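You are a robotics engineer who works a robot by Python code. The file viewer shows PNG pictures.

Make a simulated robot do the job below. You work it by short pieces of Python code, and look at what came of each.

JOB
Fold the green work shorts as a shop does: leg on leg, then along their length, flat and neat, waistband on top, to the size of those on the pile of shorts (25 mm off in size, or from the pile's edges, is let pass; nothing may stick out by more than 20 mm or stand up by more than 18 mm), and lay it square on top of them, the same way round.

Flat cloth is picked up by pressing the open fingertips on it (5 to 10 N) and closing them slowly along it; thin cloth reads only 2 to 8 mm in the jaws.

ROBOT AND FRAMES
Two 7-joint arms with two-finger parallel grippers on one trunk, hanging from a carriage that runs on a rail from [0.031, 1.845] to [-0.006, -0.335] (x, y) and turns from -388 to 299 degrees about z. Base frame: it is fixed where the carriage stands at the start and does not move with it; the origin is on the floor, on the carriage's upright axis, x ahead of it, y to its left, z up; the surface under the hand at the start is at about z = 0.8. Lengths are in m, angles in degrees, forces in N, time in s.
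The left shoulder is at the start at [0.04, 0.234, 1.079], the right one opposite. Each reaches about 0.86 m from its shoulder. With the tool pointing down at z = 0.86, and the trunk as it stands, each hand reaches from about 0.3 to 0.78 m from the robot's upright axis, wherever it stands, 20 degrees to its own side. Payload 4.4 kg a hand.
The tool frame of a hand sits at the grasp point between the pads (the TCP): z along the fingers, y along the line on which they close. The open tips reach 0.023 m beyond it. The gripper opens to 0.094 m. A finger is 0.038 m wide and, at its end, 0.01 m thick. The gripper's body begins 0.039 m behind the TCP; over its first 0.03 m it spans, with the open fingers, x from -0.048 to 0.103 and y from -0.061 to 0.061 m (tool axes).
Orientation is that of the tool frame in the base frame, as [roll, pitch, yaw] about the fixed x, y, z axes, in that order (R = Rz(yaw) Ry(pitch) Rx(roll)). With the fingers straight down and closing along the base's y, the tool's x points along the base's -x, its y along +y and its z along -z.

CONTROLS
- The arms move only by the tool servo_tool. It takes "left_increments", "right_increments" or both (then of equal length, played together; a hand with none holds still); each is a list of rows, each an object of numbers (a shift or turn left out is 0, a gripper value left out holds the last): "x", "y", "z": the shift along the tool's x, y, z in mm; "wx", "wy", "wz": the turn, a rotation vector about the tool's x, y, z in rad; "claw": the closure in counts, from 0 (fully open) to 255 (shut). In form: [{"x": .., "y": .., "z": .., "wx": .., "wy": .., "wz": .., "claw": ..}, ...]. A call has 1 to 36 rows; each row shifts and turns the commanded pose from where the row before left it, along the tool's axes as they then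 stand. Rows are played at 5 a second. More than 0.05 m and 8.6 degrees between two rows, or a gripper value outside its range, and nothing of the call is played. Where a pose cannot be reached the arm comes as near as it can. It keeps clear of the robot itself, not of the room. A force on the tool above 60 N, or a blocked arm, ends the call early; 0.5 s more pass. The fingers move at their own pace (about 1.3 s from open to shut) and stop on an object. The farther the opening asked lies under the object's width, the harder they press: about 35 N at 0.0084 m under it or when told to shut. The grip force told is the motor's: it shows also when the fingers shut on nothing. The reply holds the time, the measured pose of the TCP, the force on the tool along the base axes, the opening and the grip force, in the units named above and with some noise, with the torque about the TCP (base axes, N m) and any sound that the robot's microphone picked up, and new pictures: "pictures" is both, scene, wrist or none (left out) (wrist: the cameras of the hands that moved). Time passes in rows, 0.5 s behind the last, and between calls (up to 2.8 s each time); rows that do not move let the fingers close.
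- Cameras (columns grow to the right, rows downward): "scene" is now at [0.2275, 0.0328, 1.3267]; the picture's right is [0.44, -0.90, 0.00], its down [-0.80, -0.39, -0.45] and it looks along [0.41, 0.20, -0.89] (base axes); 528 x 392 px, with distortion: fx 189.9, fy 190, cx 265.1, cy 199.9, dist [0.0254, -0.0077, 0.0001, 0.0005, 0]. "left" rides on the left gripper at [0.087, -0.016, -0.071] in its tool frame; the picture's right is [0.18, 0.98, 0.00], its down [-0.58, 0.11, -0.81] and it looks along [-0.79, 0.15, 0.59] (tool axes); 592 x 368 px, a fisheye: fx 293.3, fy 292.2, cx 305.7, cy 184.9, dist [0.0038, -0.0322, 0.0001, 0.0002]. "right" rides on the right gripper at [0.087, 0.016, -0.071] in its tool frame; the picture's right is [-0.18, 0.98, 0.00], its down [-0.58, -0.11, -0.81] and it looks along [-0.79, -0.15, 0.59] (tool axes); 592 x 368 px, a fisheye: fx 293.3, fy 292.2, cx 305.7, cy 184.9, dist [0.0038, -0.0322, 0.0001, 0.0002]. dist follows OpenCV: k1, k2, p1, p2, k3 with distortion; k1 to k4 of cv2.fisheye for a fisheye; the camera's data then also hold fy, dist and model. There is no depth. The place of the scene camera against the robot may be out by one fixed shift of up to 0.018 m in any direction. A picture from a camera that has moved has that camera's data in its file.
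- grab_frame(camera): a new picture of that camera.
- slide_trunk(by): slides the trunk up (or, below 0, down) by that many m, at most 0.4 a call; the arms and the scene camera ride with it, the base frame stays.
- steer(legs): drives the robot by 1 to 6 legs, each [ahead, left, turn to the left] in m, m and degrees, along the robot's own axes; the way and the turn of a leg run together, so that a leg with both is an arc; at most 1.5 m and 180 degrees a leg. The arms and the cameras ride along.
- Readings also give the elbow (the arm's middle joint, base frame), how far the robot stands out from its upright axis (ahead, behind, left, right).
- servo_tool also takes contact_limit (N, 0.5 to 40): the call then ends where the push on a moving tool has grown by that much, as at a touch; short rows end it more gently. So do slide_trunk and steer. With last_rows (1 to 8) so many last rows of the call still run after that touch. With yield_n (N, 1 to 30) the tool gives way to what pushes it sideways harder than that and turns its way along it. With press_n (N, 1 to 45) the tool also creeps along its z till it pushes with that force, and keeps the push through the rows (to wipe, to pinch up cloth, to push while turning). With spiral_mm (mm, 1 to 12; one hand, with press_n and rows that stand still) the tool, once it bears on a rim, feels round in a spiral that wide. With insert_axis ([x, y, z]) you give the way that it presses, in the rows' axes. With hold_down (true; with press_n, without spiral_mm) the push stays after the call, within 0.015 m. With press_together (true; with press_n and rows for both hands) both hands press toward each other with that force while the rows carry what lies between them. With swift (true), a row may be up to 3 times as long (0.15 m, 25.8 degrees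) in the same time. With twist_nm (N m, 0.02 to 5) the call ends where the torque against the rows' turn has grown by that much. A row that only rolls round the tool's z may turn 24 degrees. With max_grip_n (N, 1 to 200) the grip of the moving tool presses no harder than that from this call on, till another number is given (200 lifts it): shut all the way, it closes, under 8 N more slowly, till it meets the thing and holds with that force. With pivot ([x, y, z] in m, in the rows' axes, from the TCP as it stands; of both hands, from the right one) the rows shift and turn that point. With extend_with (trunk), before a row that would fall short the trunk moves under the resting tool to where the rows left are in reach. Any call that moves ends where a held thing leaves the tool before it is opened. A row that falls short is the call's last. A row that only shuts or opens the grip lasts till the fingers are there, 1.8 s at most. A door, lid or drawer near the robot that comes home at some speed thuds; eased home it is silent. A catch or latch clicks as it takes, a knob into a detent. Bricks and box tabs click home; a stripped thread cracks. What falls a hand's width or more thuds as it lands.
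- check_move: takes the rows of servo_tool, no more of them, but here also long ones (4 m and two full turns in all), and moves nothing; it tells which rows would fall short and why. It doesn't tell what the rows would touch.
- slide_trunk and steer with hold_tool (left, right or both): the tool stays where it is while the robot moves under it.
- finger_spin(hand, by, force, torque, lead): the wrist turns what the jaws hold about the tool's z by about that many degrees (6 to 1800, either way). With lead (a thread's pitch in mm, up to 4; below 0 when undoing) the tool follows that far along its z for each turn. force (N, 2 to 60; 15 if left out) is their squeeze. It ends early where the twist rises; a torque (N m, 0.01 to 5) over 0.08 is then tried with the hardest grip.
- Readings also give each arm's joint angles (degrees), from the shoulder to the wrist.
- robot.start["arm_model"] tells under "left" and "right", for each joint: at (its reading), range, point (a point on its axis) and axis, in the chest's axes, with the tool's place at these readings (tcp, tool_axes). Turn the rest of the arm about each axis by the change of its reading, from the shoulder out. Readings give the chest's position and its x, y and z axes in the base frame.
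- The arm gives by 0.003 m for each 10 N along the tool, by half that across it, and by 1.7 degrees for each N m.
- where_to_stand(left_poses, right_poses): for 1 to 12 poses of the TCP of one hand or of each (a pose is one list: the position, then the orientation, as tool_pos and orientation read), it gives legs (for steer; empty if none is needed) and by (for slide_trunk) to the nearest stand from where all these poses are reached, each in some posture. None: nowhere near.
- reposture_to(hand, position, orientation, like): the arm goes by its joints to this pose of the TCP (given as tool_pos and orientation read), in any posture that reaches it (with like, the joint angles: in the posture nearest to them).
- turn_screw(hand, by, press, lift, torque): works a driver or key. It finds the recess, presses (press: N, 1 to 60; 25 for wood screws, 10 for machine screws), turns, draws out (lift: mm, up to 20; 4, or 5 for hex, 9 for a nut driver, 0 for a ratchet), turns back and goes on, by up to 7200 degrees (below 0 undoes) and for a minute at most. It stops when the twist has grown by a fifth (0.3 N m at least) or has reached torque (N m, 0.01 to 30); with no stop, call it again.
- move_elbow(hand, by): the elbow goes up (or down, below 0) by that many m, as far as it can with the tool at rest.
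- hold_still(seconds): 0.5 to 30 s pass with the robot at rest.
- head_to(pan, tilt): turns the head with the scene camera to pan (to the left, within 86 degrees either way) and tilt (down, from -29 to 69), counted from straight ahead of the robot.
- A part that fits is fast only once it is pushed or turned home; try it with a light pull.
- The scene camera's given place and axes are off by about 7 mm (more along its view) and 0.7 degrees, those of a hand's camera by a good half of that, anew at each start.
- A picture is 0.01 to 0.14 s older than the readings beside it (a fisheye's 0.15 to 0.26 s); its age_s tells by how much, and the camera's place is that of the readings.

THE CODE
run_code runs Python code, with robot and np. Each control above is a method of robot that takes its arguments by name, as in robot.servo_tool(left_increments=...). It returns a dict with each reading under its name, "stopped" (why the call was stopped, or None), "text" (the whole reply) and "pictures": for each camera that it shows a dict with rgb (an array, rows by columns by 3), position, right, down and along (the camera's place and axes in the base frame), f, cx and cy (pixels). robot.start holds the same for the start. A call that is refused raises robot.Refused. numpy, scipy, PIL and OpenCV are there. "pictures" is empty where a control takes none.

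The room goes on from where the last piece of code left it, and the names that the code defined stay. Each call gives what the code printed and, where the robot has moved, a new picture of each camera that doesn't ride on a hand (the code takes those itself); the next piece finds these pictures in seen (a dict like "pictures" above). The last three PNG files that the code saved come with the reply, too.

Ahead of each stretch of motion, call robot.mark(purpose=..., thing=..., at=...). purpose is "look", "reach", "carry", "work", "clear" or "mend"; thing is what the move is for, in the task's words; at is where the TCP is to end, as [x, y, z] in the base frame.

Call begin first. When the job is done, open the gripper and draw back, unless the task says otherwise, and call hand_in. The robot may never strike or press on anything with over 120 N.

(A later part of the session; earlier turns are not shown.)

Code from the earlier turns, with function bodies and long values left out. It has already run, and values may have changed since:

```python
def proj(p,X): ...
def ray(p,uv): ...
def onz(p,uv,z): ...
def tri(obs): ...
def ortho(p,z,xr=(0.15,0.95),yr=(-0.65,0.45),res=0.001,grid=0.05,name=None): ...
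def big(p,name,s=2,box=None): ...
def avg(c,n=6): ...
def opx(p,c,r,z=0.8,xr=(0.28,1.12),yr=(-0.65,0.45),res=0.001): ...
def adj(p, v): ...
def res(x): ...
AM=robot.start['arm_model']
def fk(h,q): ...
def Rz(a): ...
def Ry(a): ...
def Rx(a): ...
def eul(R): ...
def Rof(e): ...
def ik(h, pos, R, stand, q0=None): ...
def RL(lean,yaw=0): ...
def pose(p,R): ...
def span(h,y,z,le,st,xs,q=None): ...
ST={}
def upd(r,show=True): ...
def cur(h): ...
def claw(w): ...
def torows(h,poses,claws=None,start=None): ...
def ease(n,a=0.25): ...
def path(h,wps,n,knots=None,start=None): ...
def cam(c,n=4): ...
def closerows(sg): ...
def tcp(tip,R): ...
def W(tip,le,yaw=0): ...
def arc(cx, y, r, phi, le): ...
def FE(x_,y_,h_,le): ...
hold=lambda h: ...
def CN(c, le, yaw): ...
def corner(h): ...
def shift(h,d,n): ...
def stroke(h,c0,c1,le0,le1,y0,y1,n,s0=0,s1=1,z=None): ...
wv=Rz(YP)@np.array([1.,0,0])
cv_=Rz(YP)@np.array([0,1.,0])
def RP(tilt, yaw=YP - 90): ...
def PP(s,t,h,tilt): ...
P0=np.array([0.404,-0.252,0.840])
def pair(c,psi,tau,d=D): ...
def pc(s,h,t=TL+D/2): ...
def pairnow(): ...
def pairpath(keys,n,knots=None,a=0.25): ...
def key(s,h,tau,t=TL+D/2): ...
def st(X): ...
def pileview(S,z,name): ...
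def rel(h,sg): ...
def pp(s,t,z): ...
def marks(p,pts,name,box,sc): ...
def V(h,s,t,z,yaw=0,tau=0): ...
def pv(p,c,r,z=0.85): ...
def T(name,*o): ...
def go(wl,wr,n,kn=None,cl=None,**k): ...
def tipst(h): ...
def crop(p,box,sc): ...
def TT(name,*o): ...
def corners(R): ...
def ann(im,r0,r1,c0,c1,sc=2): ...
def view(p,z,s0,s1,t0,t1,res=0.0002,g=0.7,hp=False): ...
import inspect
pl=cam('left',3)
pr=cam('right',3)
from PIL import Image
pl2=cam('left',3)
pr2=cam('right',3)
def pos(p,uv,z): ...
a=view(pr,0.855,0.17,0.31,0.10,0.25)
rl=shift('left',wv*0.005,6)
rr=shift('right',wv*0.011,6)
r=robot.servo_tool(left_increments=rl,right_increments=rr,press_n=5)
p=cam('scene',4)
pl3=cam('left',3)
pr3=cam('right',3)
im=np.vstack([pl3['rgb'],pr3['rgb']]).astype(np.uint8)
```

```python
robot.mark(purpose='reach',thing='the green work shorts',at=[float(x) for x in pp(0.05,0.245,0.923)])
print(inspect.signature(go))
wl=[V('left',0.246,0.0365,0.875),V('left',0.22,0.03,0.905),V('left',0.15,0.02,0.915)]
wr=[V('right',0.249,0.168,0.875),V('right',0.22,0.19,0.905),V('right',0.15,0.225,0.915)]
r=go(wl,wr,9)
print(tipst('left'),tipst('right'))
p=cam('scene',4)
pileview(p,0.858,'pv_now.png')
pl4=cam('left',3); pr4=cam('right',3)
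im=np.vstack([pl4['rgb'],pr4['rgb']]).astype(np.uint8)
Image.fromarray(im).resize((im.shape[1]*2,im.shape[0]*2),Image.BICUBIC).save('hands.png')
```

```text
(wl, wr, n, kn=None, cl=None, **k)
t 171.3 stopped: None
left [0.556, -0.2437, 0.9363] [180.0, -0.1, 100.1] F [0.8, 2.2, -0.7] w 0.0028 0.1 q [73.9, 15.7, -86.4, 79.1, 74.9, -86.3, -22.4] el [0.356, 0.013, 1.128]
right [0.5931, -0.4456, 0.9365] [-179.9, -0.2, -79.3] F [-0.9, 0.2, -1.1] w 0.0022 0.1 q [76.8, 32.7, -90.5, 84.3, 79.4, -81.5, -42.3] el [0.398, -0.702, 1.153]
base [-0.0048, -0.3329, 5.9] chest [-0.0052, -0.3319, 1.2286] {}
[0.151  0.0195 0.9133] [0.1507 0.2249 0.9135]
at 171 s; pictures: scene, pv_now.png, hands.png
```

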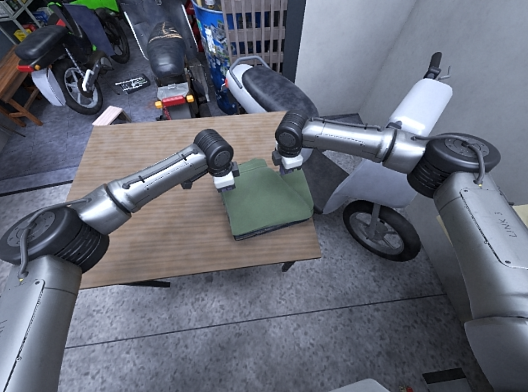

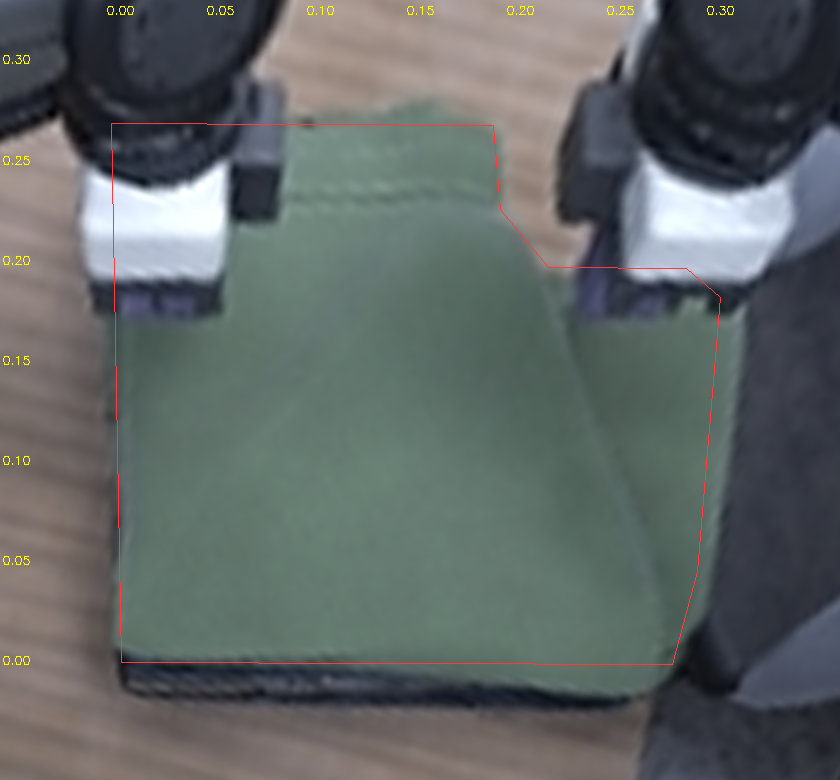

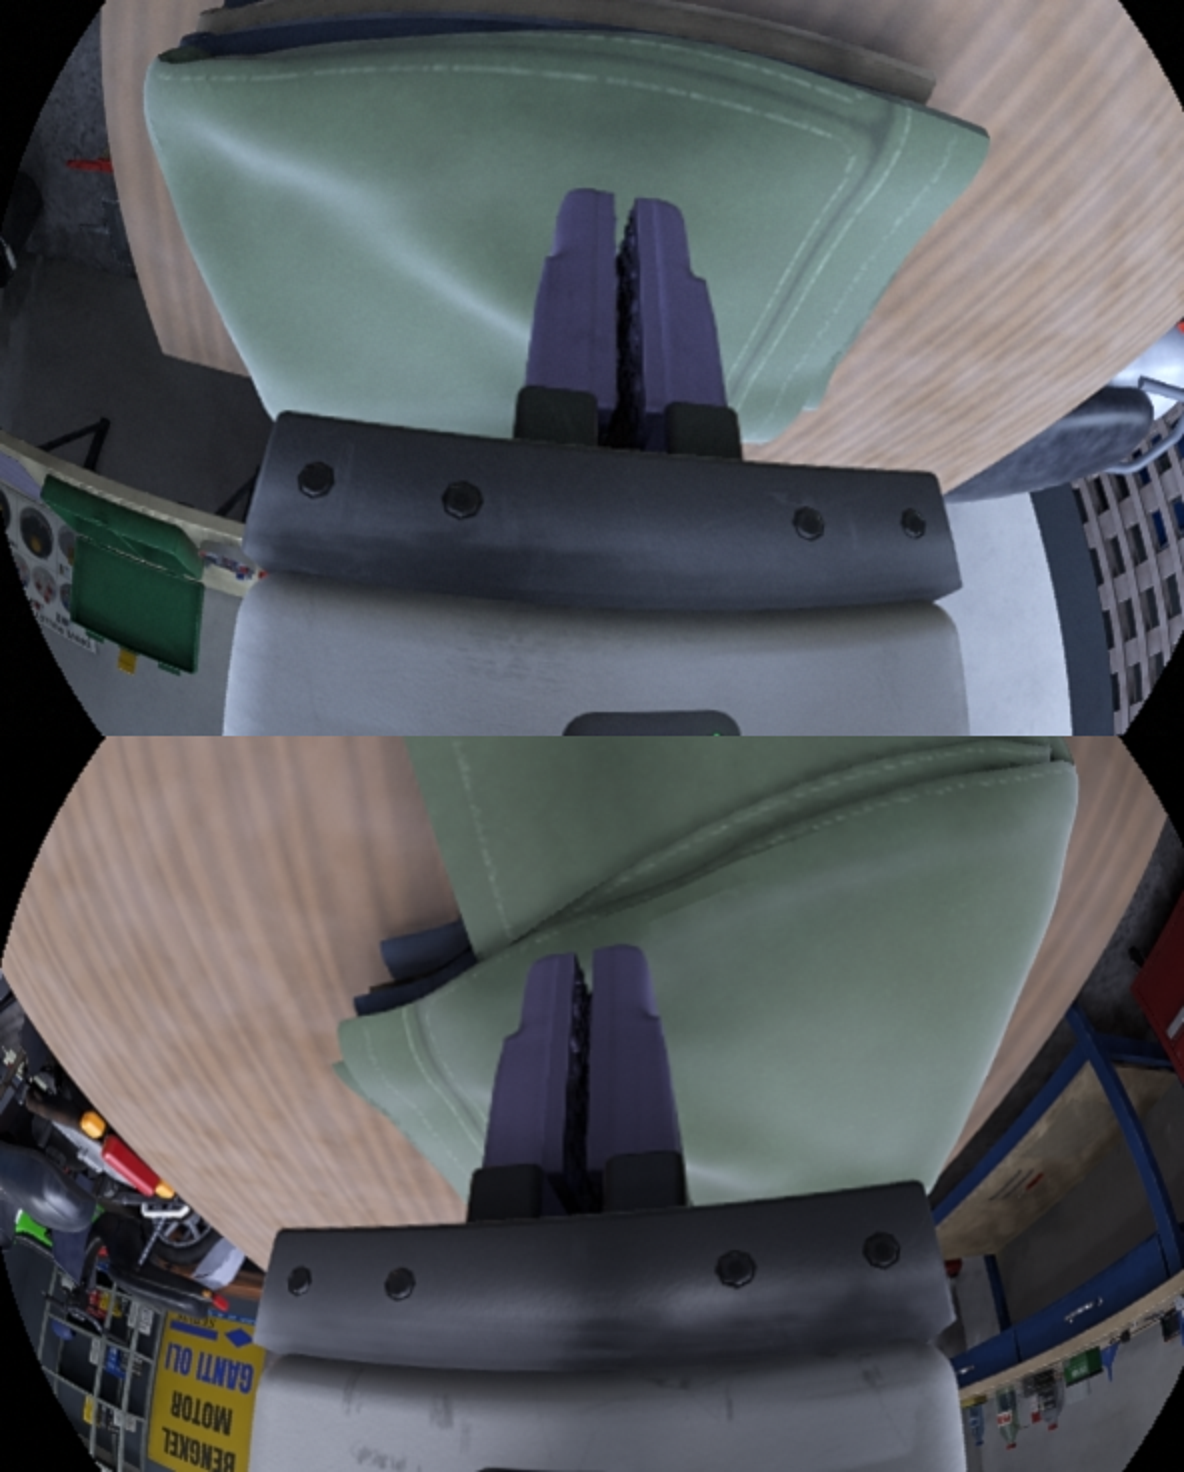

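```python
robot.mark(purpose='reach',thing='the green work shorts',at=[float(x) for x in pp(0.045,0.25,0.915)])
wr=[V('right',0.09,0.242,0.907),V('right',0.045,0.25,0.892)]
try:
    r=go(None,wr,6)
except Exception as e:
    print('ERR',repr(e))
print(tipst('left'),tipst('right'))
p=cam('scene',4)
pileview(p,0.858,'pv_now.png')
pl5=cam('left',3); pr5=cam('right',4)
big(pr5,'r5.png',2)
```

```text
t 173.0 stopped: None
left [0.5558, -0.2438, 0.9362] [180.0, -0.1, 100.1] F [0.2, 2.4, 2.1] w 0.0028 0.0 q [73.8, 15.7, -86.4, 79.0, 74.9, -86.3, -22.5] el [0.356, 0.013, 1.128]
right [0.4931, -0.4887, 0.9149] [179.9, 0.2, -79.6] F [-2.1, -1.6, 0.2] w 0.0022 0.0 q [73.1, 45.6, -92.9, 107.5, 74.2, -79.4, -30.9] el [0.354, -0.777, 1.145]
base [-0.0048, -0.3329, 5.9] chest [-0.0053, -0.3318, 1.229] {}
[0.1508 0.0196 0.9132] [0.0444 0.2489 0.8919]
at 173 s; pictures: scene, pv_now.png, r5.png
```

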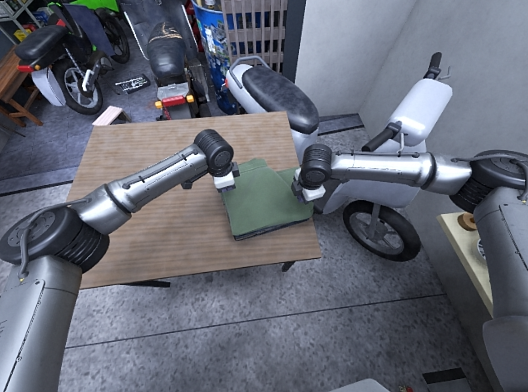

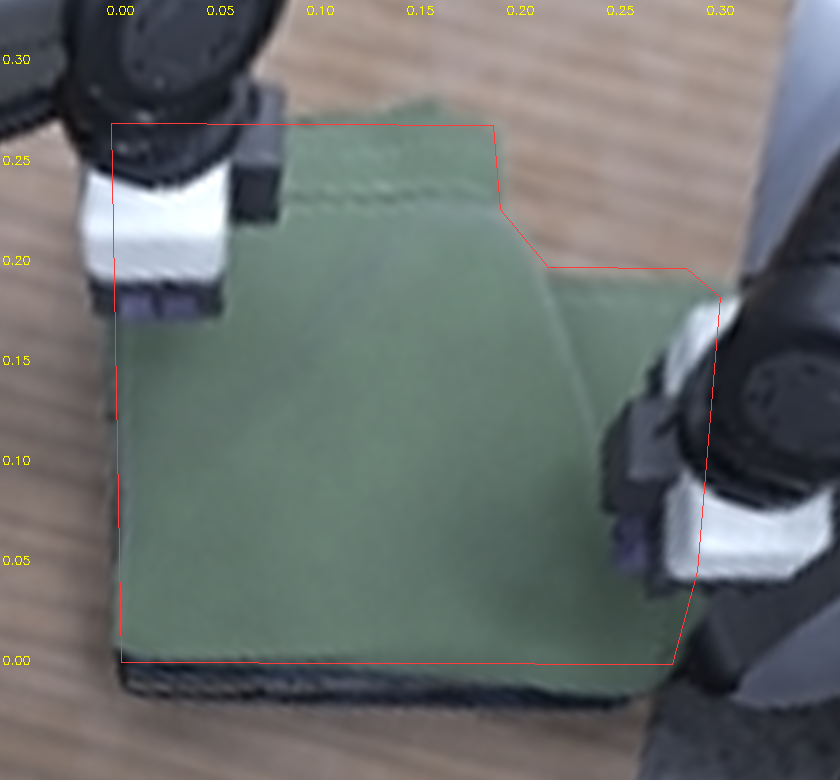

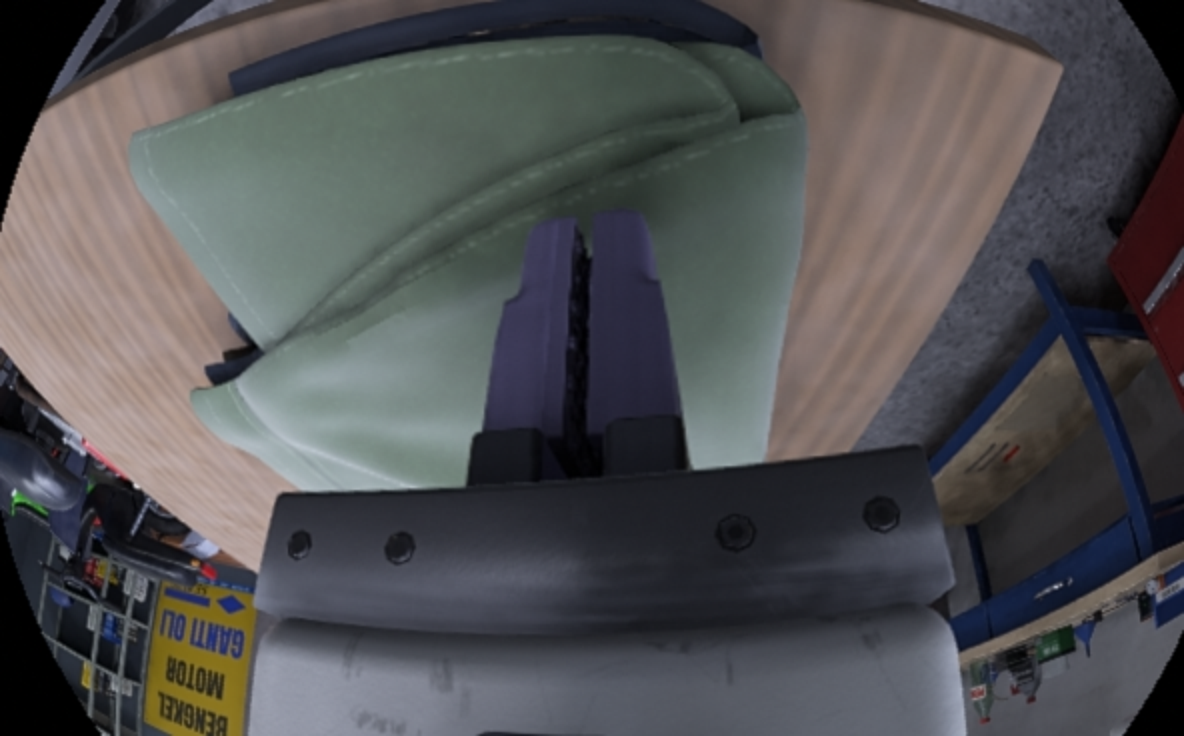

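```python
big(pr5,'r5z.png',5,(280,0,440,100))
big(pr4,'r4z.png',6,(440,0,580,70))
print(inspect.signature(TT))
TT('outer',(pr5,(801/2,110/2)),(pr4,(1073/2,(762-736)/2)))
TT('inner',(pr5,(738/2,115/2)),(pr4,(1051/2,(752-736)/2)))
for z in (0.85,0.86,0.87):
    print(z,pos(pr5,(803/2,110/2),z),pos(pr5,(739/2,112/2),z),pos(pr5,(759/2,48/2),z), pos(pr5,(805/2,200/2),z), pos(pr5,(790/2,330/2),z))
```

```text
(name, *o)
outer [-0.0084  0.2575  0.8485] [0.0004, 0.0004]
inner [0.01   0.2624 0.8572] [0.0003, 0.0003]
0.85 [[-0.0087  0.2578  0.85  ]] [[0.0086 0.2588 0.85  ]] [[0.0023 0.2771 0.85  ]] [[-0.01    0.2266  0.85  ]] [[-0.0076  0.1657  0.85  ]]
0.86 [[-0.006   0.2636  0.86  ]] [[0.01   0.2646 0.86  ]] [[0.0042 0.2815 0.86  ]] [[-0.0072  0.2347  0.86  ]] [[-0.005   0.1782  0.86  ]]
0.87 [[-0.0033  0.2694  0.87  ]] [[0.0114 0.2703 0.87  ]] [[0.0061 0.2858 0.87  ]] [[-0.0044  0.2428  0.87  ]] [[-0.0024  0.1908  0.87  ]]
at 173 s; pictures: r5z.png, r4z.png
```

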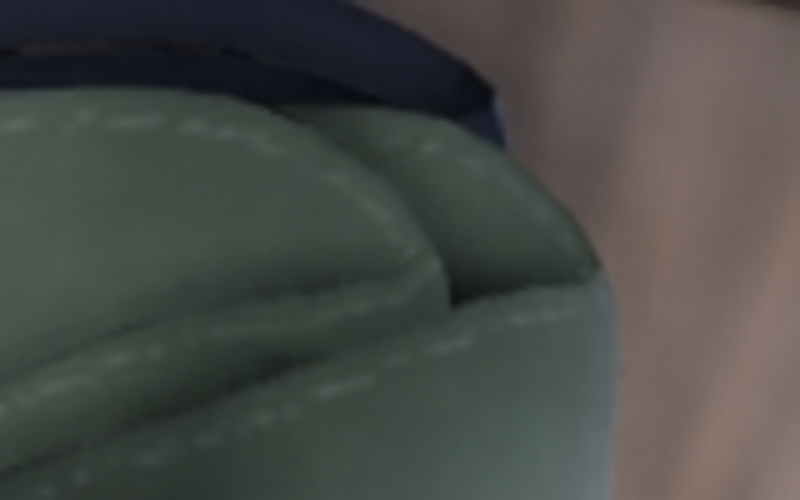

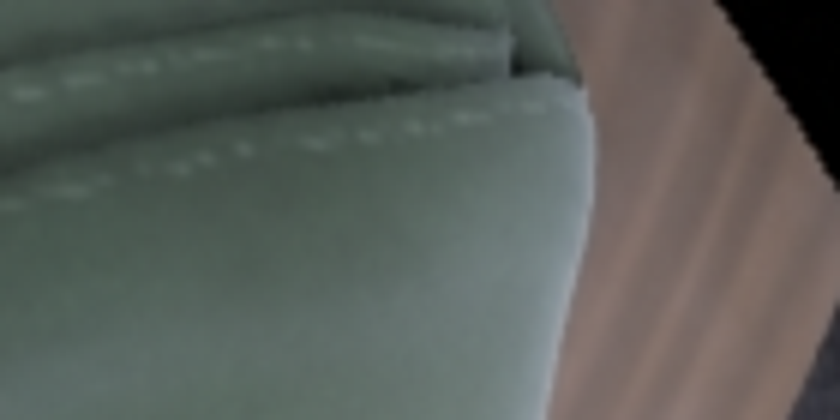

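```python
import cv2
def zmatch(p1,p2,s0,s1,t0,t1,zs,res=0.0003):
    out=[]
    for z in zs:
        a=view(p1,z,s0,s1,t0,t1,res=res).astype(np.float32).mean(2); b=view(p2,z,s0,s1,t0,t1,res=res).astype(np.float32).mean(2)
        a=cv2.GaussianBlur(a,(0,0),1.5)-cv2.GaussianBlur(a,(0,0),8); b=cv2.GaussianBlur(b,(0,0),1.5)-cv2.GaussianBlur(b,(0,0),8)
        out.append((a*b).sum()/np.sqrt((a*a).sum()*(b*b).sum()+1e-9))
    return np.array(out)
ims=[]
for p_ in (pr4,pr5):
    ims.append(view(p_,0.864,-0.02,0.20,0.19,0.30,res=0.00025))
print(ims[0].shape)
Image.fromarray(np.hstack(ims).astype(np.uint8)).save('cmp.png')
```

```text
(880, 440, 3)
at 173 s; pictures: cmp.png
```

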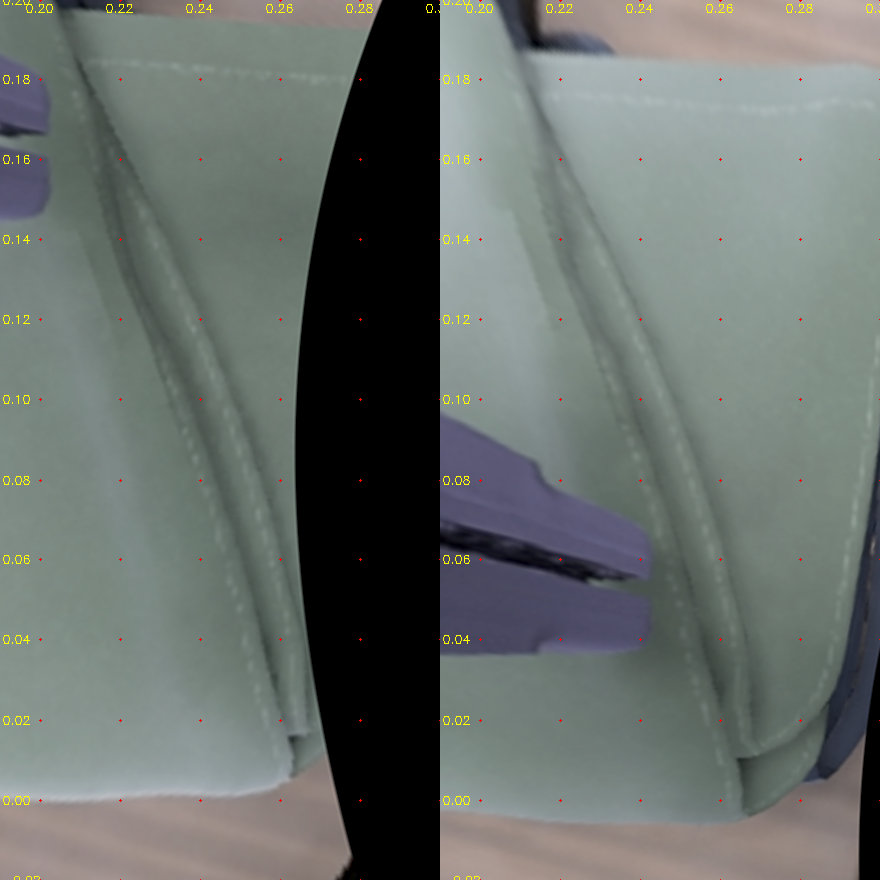

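```python
big(pr4,'r4z.png',8,(150,90,260,190))
big(pr,'r0z.png',6,(180,10,370,180))
big(pr5,'r5z.png',8,(80,140,160,220))
```

```text
at 173 s; pictures: r4z.png, r0z.png, r5z.png
```

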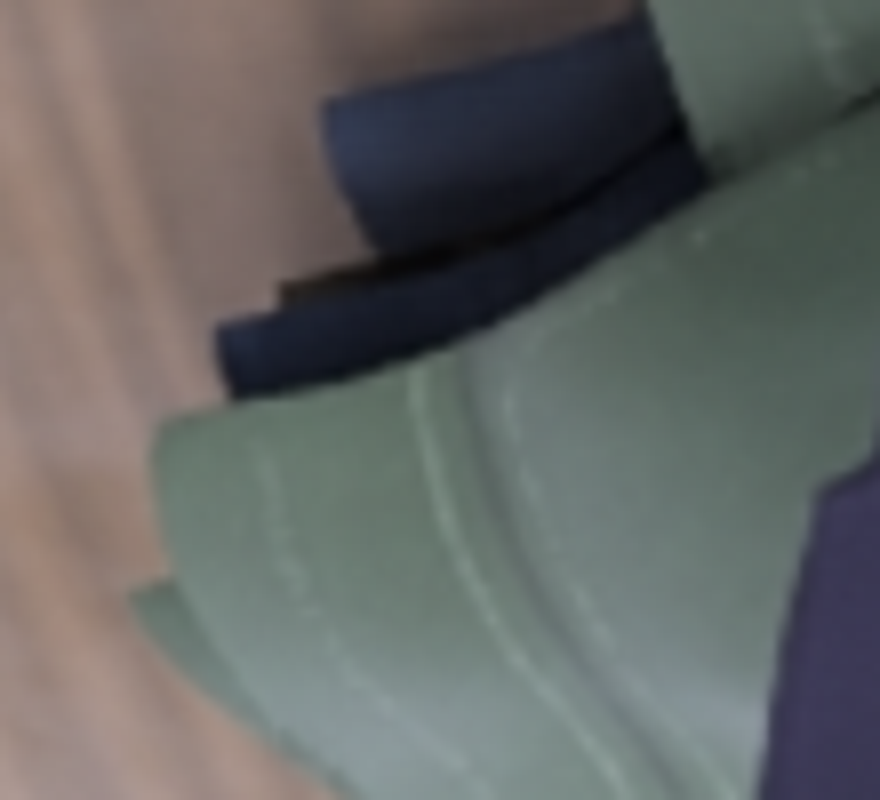

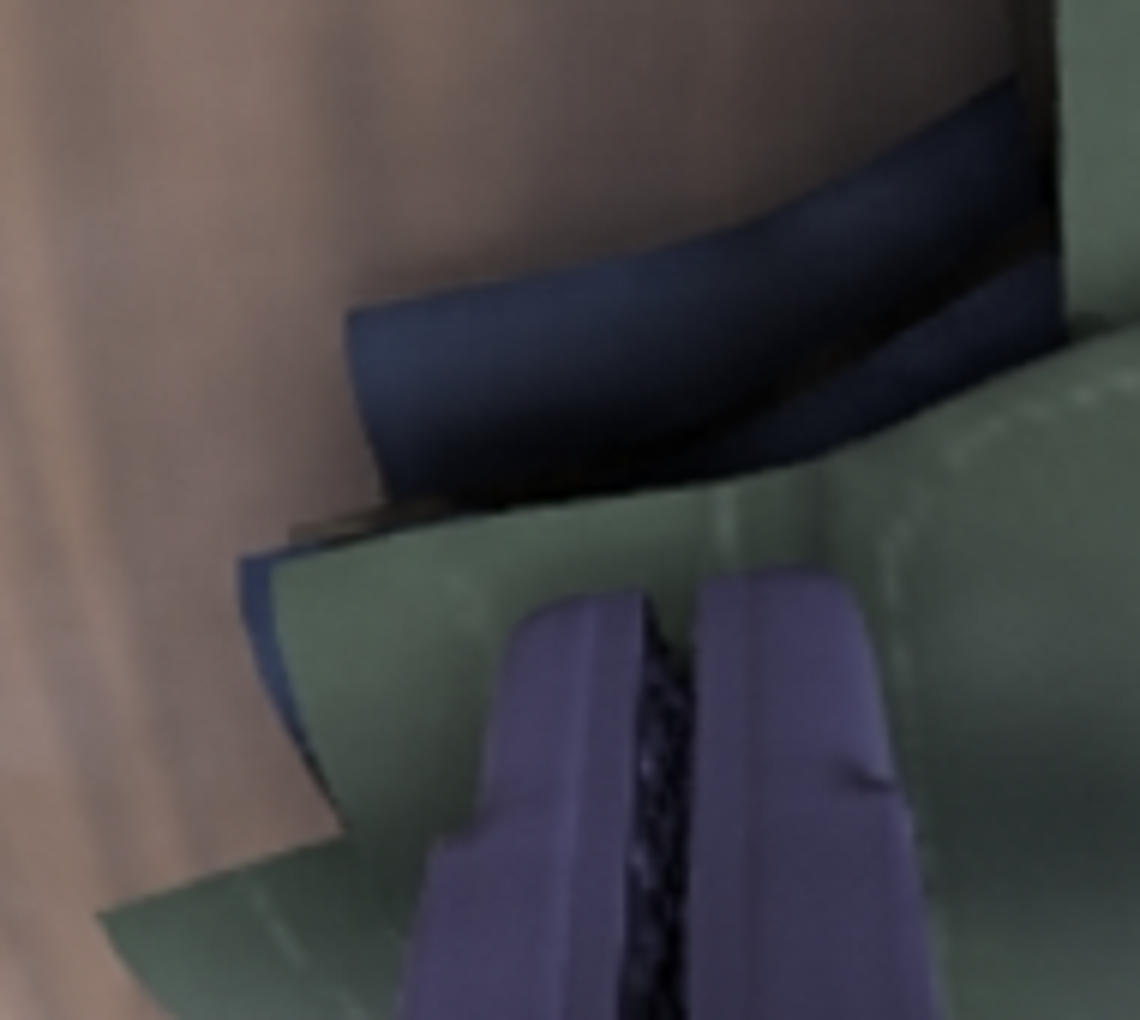

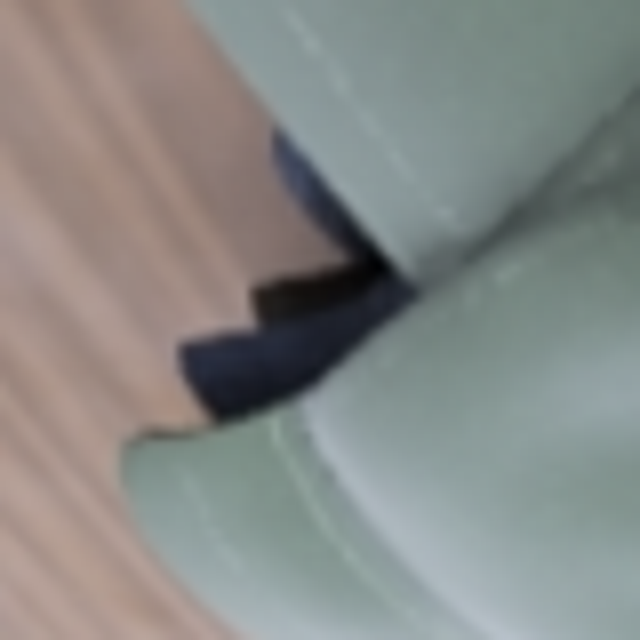

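```python
def z4(x,y): return (150+x/8-0.5,90+y/8-0.5)
def z0(x,y): return (180+x/6-0.5,10+y/6-0.5)
def z5(x,y): return (80+x/8-0.5,140+y/8-0.5)
TT('B corner',(pr4,z4(131,594)),(pr,z0(97,915)))
TT('A corner',(pr4,z4(153,428)),(pr5,z5(122,442)))
TT('blue top corner',(pr4,z4(215,328)),(pr,z0(239,558)),(pr5,z5(178,347)))
TT('brown corner',(pr4,z4(279,284)),(pr,z0(290,528)),(pr5,z5(251,288)))
TT('low blue corner',(pr4,z4(322,100)),(pr,z0(347,312)),(pr5,z5(274,130)))
for z in (0.83,0.84,0.848):
    print(z,'blue near corner',pos(pr5,(280+492/5-.5,95/5-.5),z),pos(pr5,(280+506/5-.5,148/5-.5),z))
big(p,'sc.png',8,(220,190,330,250))
```

```text
B corner [0.2883 0.157  0.8524] [0.0006, 0.0006]
A corner [0.2691 0.1826 0.8543] [0.0002, 0.0002]
blue top corner [0.2674 0.181  0.8389] [0.0001, 0.0005, 0.0004]
brown corner [0.2698 0.1719 0.8221] [0.0002, 0.0006, 0.0004]
low blue corner [0.2633 0.1839 0.8056] [0.0002, 0.0006, 0.0004]
0.83 blue near corner [[-0.0007  0.2719  0.83  ]] [[-0.0019  0.265   0.83  ]]
0.84 blue near corner [[0.0011 0.2761 0.84  ]] [[-0.      0.2696  0.84  ]]
0.848 blue near corner [[0.0026 0.2794 0.848 ]] [[0.0015 0.2732 0.848 ]]
at 173 s; pictures: sc.png
```

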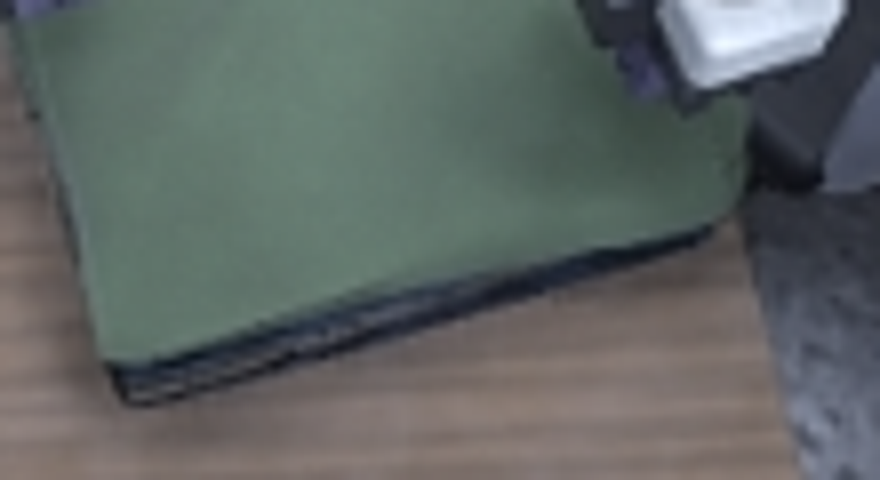

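```python
ims=[]
for k in ('R9','R10','R11','R12','R13','R14'):
    p_=globals()[k]
    print(k,np.round(st(np.array(p_['position'])),3),np.round(p_['along'],2))
    ims.append(np.asarray(p_['rgb']).astype(np.uint8)[:280])
M=np.vstack([np.hstack(ims[0:2]),np.hstack(ims[2:4]),np.hstack(ims[4:6])])
Image.fromarray(M).resize((int(M.shape[1]*1.5),int(M.shape[0]*1.5)),Image.BICUBIC).save('old.png')
```

```text
R9 [[0.122 0.335 0.997]] [-0.27  0.76 -0.59]
R10 [[0.115 0.341 0.966]] [-0.28  0.76 -0.59]
R11 [[0.087 0.349 0.95 ]] [-0.21  0.78 -0.59]
R12 [[0.082 0.358 0.954]] [-0.19  0.78 -0.59]
R13 [[0.065 0.362 0.949]] [-0.16  0.79 -0.59]
R14 [[0.212 0.254 0.949]] [-0.    0.8  -0.59]
at 173 s; pictures: old.png
```

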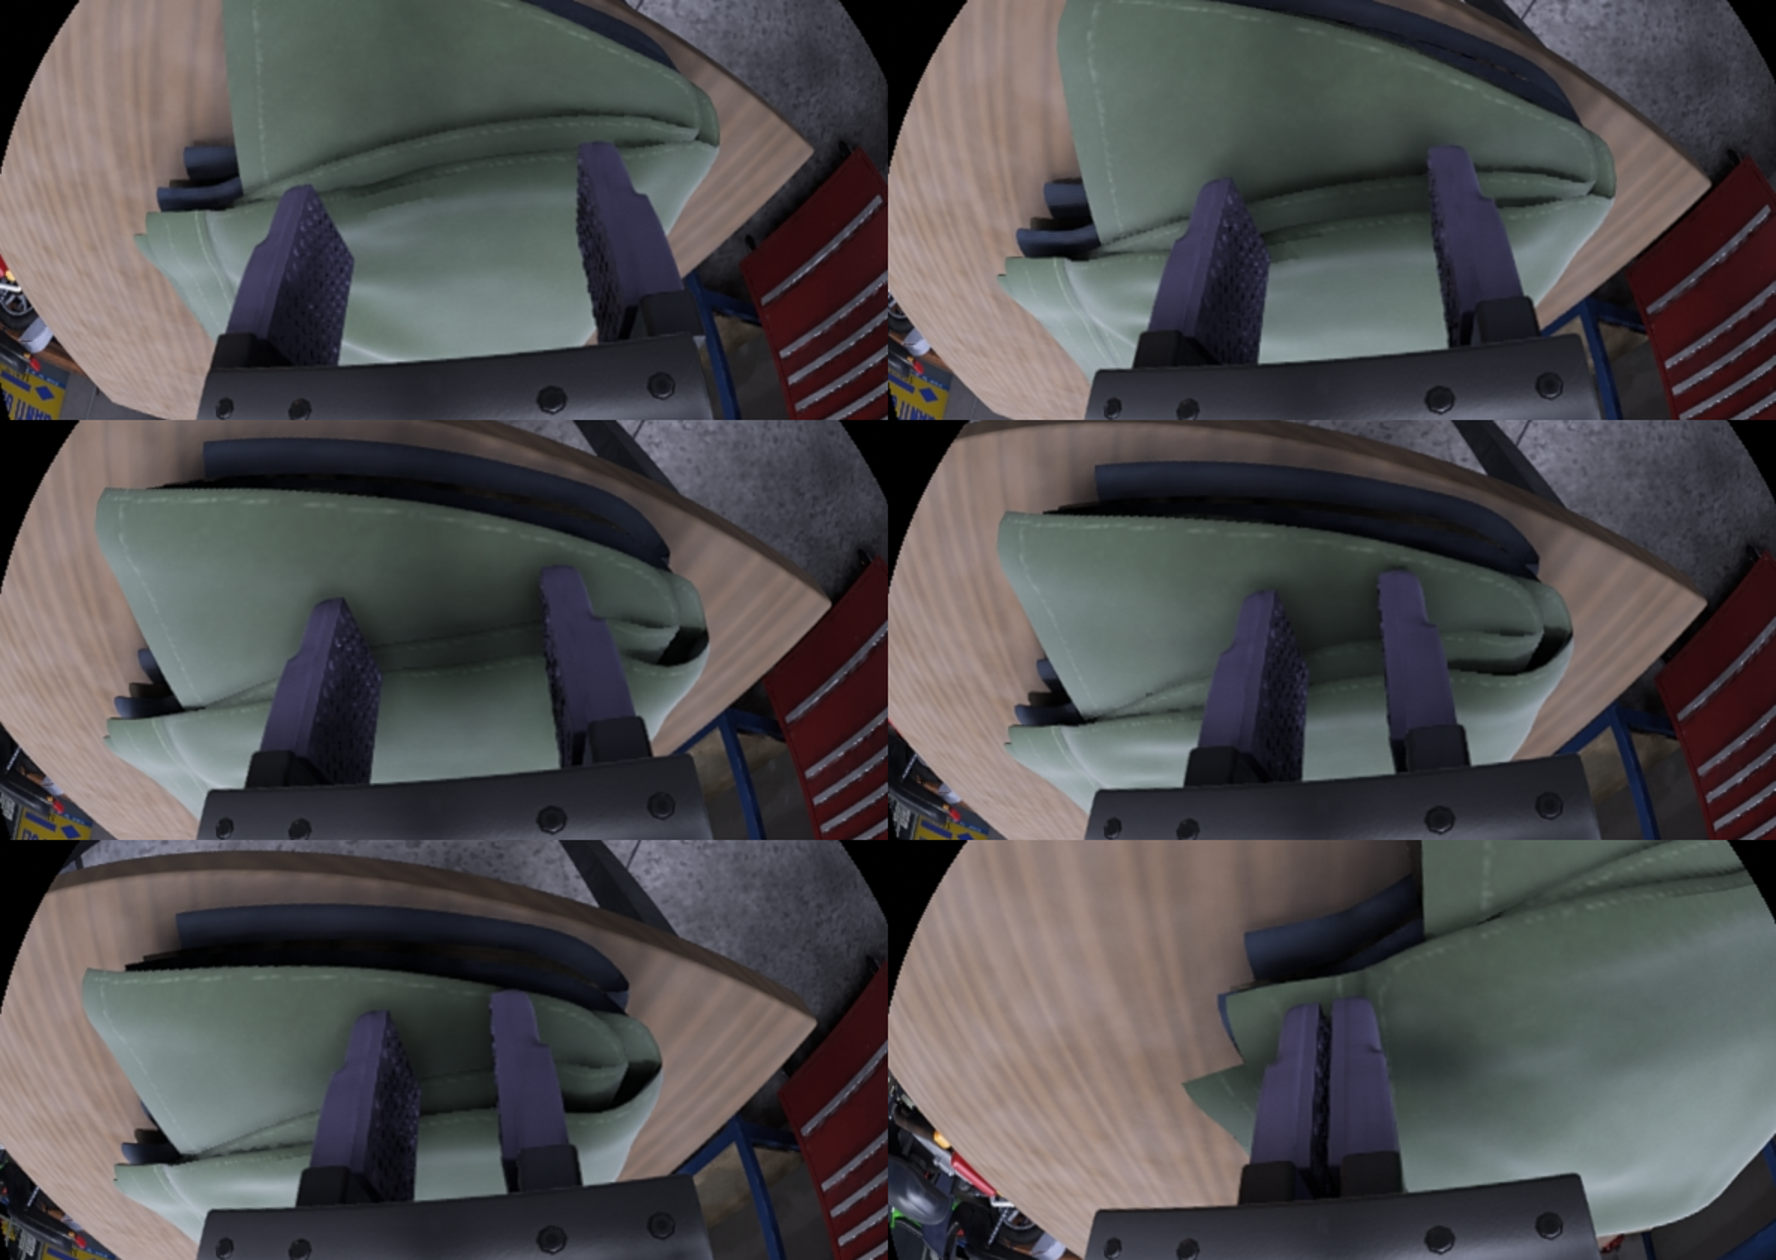

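```python
def samp(p,S,T,Z):
    X=P0+S[...,None]*wv-T[...,None]*cv_;X[...,2]=Z
    uv=proj(p,X).astype(np.float32)
    return cv2.remap(np.ascontiguousarray(p['rgb']).astype(np.float32).mean(2),uv[...,0],uv[...,1],cv2.INTER_CUBIC)
# strips along the hip edges, straightened, in both pictures, at several heights
def strip(p,z,s0=0.0,s1=0.16):
    s_=np.arange(s0,s1,0.00015);d=np.arange(-0.016,0.012,0.00015)
    S,D=np.meshgrid(s_,d)
    T=np.interp(S,[0,0.04,0.08,0.12,0.16],[0.266,0.262,0.252,0.238,0.222])+D
    f=samp(p,S,T,z); f=f/cv2.GaussianBlur(f,(0,0),25)
    return np.clip(128+(f-1)*800,0,255).astype(np.uint8)
rows_=[]
for z in (0.856,0.862):
    for p_ in (pr4,pr5):
        im=strip(p_,z); 
        for k in range(0,17,2): cv2.putText(im,str(k),(int(k*0.01/0.00015),12),0,0.4,255,1)
        rows_.append(im); rows_.append(np.zeros((4,im.shape[1]),np.uint8))
Image.fromarray(np.vstack(rows_)).save('strips.png')
S15=p
Image.fromarray(view(cam('scene',8),0.858,-0.03,0.30,0.14,0.33,res=0.0004,hp=True)).save('sc.png')
```

```text
at 173 s; pictures: strips.png, sc.png
```

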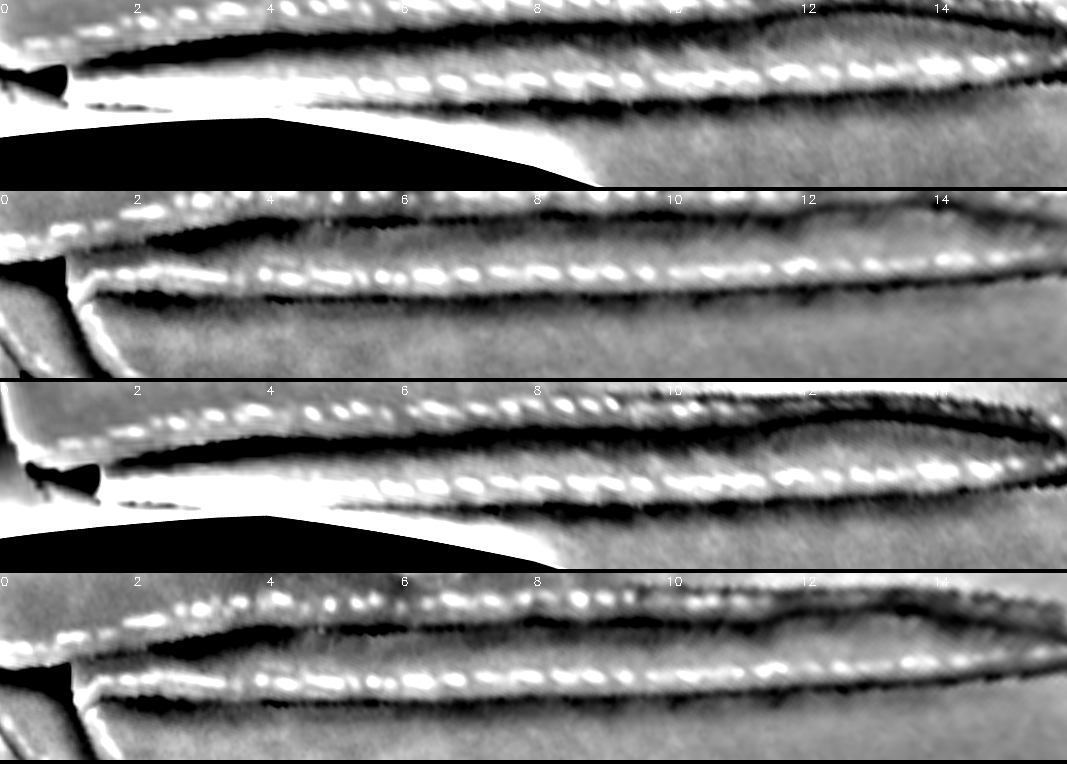

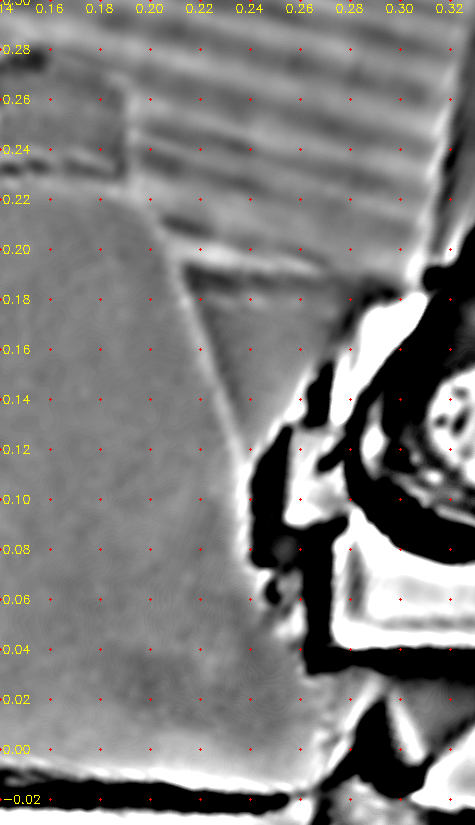

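```python
ez=np.array([0,0,1.])
av=0.959*wv+0.283*cv_; av/=np.linalg.norm(av); nv=np.cross(ez,av)
def Rt(th):
    th=np.radians(th);z=np.sin(th)*nv-np.cos(th)*ez;x=-av;return np.c_[x,np.cross(z,x),z]
def LE(s,t,z,th=20,w=0.08,dn=0,da=0):
    R=Rt(th);X=np.array(pp(s,t,z),float)+nv*dn+av*da
    return (X-0.023*R[:,2]+R[:,1]*w/2,R)
stand=(-0.3325,5.9,1.229)
qnow=[73.1,45.6,-92.9,107.5,74.2,-79.4,-30.9]
print(AM['right']['range'])
for th in (15,20,25):
    X,R=LE(0.07,0.2548,0.857,th,dn=0.017)
    q,e,E=ik('right',X,R,stand,qnow)
    c=np.array([0.017*stand[0],stand[0],stand[2]]);J=np.array([Rz(5.9)@j+c for j in fk('right',q)[2]])
    print(th,np.round(q,1),round(e,2)); print(np.round(J,3))
    seg=np.vstack([np.linspace(J[i],J[i+1],20) for i in range(3,6)]+[np.linspace(J[6],X,20)])
    for nm,G in (('grip',(0.565,-0.67,1.012)),('lever',(0.51,-0.72,1.0))):
        print(nm,np.round(np.linalg.norm(seg-np.array(G),axis=1).min(),3))
wr=[LE(0.066,0.2548,0.885,20,dn=0.0)]
rows_=torows('right',path('right',wr,14),[claw(0.08)]*14)
print(robot.check_move(right_increments=rows_)['text'])
```

```text
[[-66.0, 170.0], [-23.0, 147.0], [-147.0, 147.0], [2.0, 144.0], [-164.0, 164.0], [-115.0, 115.0], [-172.0, 172.0]]
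15 [ 65.2  42.  -85.5 100.1  82.1 -72.4  35. ] 0.0
[[ 0.051 -0.489  1.229]
 [ 0.058 -0.561  1.229]
 [ 0.141 -0.628  1.194]
 [ 0.353 -0.76   1.106]
 [ 0.422 -0.681  1.079]
 [ 0.516 -0.483  1.046]
 [ 0.509 -0.47   0.993]]
grip 0.136
lever 0.124
20 [ 65.3  43.3 -85.4  98.8  87.6 -69.5  30.9] 0.0
[[ 0.051 -0.489  1.229]
 [ 0.058 -0.561  1.229]
 [ 0.14  -0.63   1.195]
 [ 0.349 -0.767  1.108]
 [ 0.422 -0.691  1.081]
 [ 0.523 -0.498  1.045]
 [ 0.515 -0.481  0.993]]
grip 0.129
lever 0.12
25 [ 65.1  44.4 -85.2  97.3  93.2 -67.3  26.4] 0.0
[[ 0.051 -0.489  1.229]
 [ 0.058 -0.561  1.229]
 [ 0.139 -0.632  1.195]
 [ 0.345 -0.773  1.109]
 [ 0.421 -0.7    1.081]
 [ 0.531 -0.512  1.042]
 [ 0.52  -0.491  0.992]]
grip 0.12
lever 0.114
every row is in reach
at 173 s; pictures: scene
```

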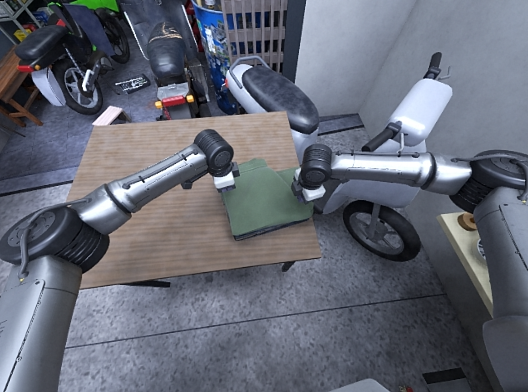

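```python
X,R=LE(0.07,0.2548,0.857,20,dn=0.017)
robot.mark(purpose='mend',thing='the green work shorts',at=[float(x) for x in X])
wr=[LE(0.07,0.2548,0.878,20,dn=0.0015)]
r=go(None,wr,15,cl=0.08)
def lead():
    p_,R=cur('right');w=ST['r']['right']['opening'] if False else WR
    return np.round(st(p_+0.023*R[:,2]-R[:,1]*w/2),4)
print(r['text'][:900])
R15=cam('right',4); big(R15,'r.png',2)
```

```text
t 176.4 stopped: None
left [0.5557, -0.2438, 0.9362] [180.0, -0.1, 100.1] F [-0.2, 1.8, 1.5] w 0.0028 0.0 q [73.8, 15.7, -86.4, 79.0, 74.9, -86.3, -22.5] el [0.356, 0.013, 1.128]
right [0.5055, -0.4617, 0.9129] [160.1, 0.1, -153.1] F [-2.0, 0.0, 1.9] w 0.0799 0.1 q [65.4, 45.1, -82.2, 99.4, 88.7, -72.6, 29.6] el [0.345, -0.776, 1.114]
base [-0.0048, -0.3329, 5.9] chest [-0.0053, -0.3318, 1.229] {}
t: 176.4
left_tool_pos: [0.5557, -0.2438, 0.9362]
left_orientation: [180.0, -0.1, 100.1]
left_contact_force: [-0.2, 1.8, 1.5]
left_ft_torque: [-0.23, 0.12, -0.16]
left_grip_width: 0.0028
left_gripper_force: 0.0
left_joint angles: [73.8, 15.7, -86.4, 79.0, 74.9, -86.3, -22.5]
left_elbow: [0.356, 0.013, 1.128]
right_tool_pos: [0.5055, -0.4617, 0.9129]
right_orientation: [160.1, 0.1, -153.1]
right_contact_force: [-2.0, 0.0, 1.9]
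right_ft_torque: [0.02, -0.43, -0.26]
right_grip_width: 0.0799
right_gripper_force: 0.1
right_joint angles: [65.4, 45.1, -82.2, 99.4, 88.7, -72.6, 29.6]
right_elbow: [0.345, -0.776, 1.114]
right joints allow a turn about the tool's z of: [140.0, -200.0]
trunk travel left (down, up): [-0.365, 0.405]
robot x, y, heading: [-0.0048, -0.3329, 5.9]
stands out: [0.62, 0.09, 0.38, 0.55]
chest position: [-0.0053, -0.3318, 1.229]
chest axes: [[0.9947, 0.1032, 0.0], [-0.1032,
at 176 s; pictures: scene, r.png
```

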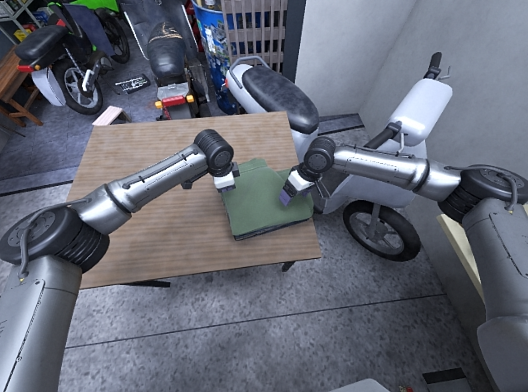

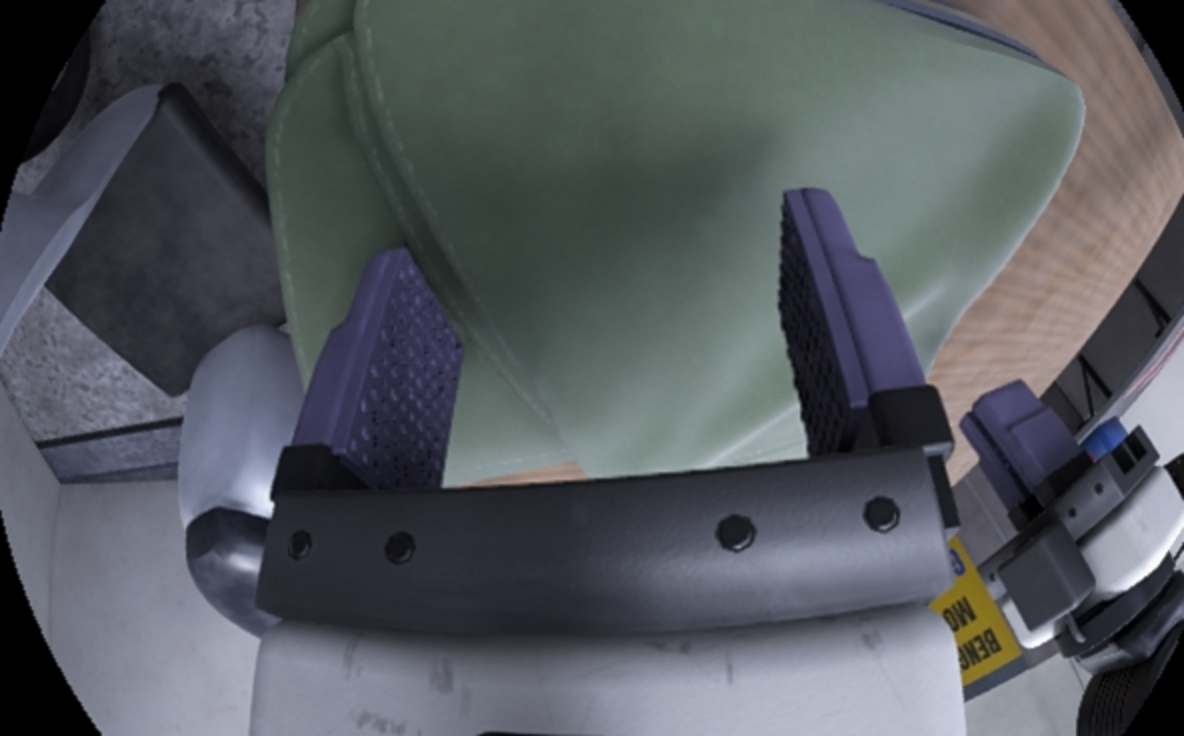

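```python
rows_=[]
for z in (0.858,0.865):
    for p_ in (R15,pr5):
        im=strip(p_,z); 
        for k in range(0,17,2): cv2.putText(im,str(k),(int(k*0.01/0.00015),12),0,0.4,255,1)
        rows_.append(im); rows_.append(np.zeros((4,im.shape[1]),np.uint8))
Image.fromarray(np.vstack(rows_)).save('strips.png')
print(st(np.array(R15['position'])))
def lead(w=0.08):
    p_,R=cur('right');return p_+0.023*R[:,2]-R[:,1]*w/2
print(st(lead()))
def overlay(p_,name,box=(150,0,300,220),k=5,w=0.08):
    im=np.array(Image.fromarray(np.asarray(p_['rgb']).astype(np.uint8)).crop(box).resize(((box[2]-box[0])*k,(box[3]-box[1])*k),Image.BICUBIC))
    im=(255*(im/255.)**0.65).astype(np.uint8)
    L=lead(w);R=cur('right')[1]
    for d in (-0.019,0,0.019):
        u=proj(p_,(L+R[:,0]*d)[None])[0];cv2.circle(im,(int((u[0]-box[0]+.5)*k),int((u[1]-box[1]+.5)*k)),3,(255,0,0),-1)
    Image.fromarray(im).save(name)
overlay(R15,'r.png')
```

```text
[[-0.0196  0.2587  0.9855]]
[[0.0701 0.2532 0.8777]]
at 176 s; pictures: strips.png, r.png
```

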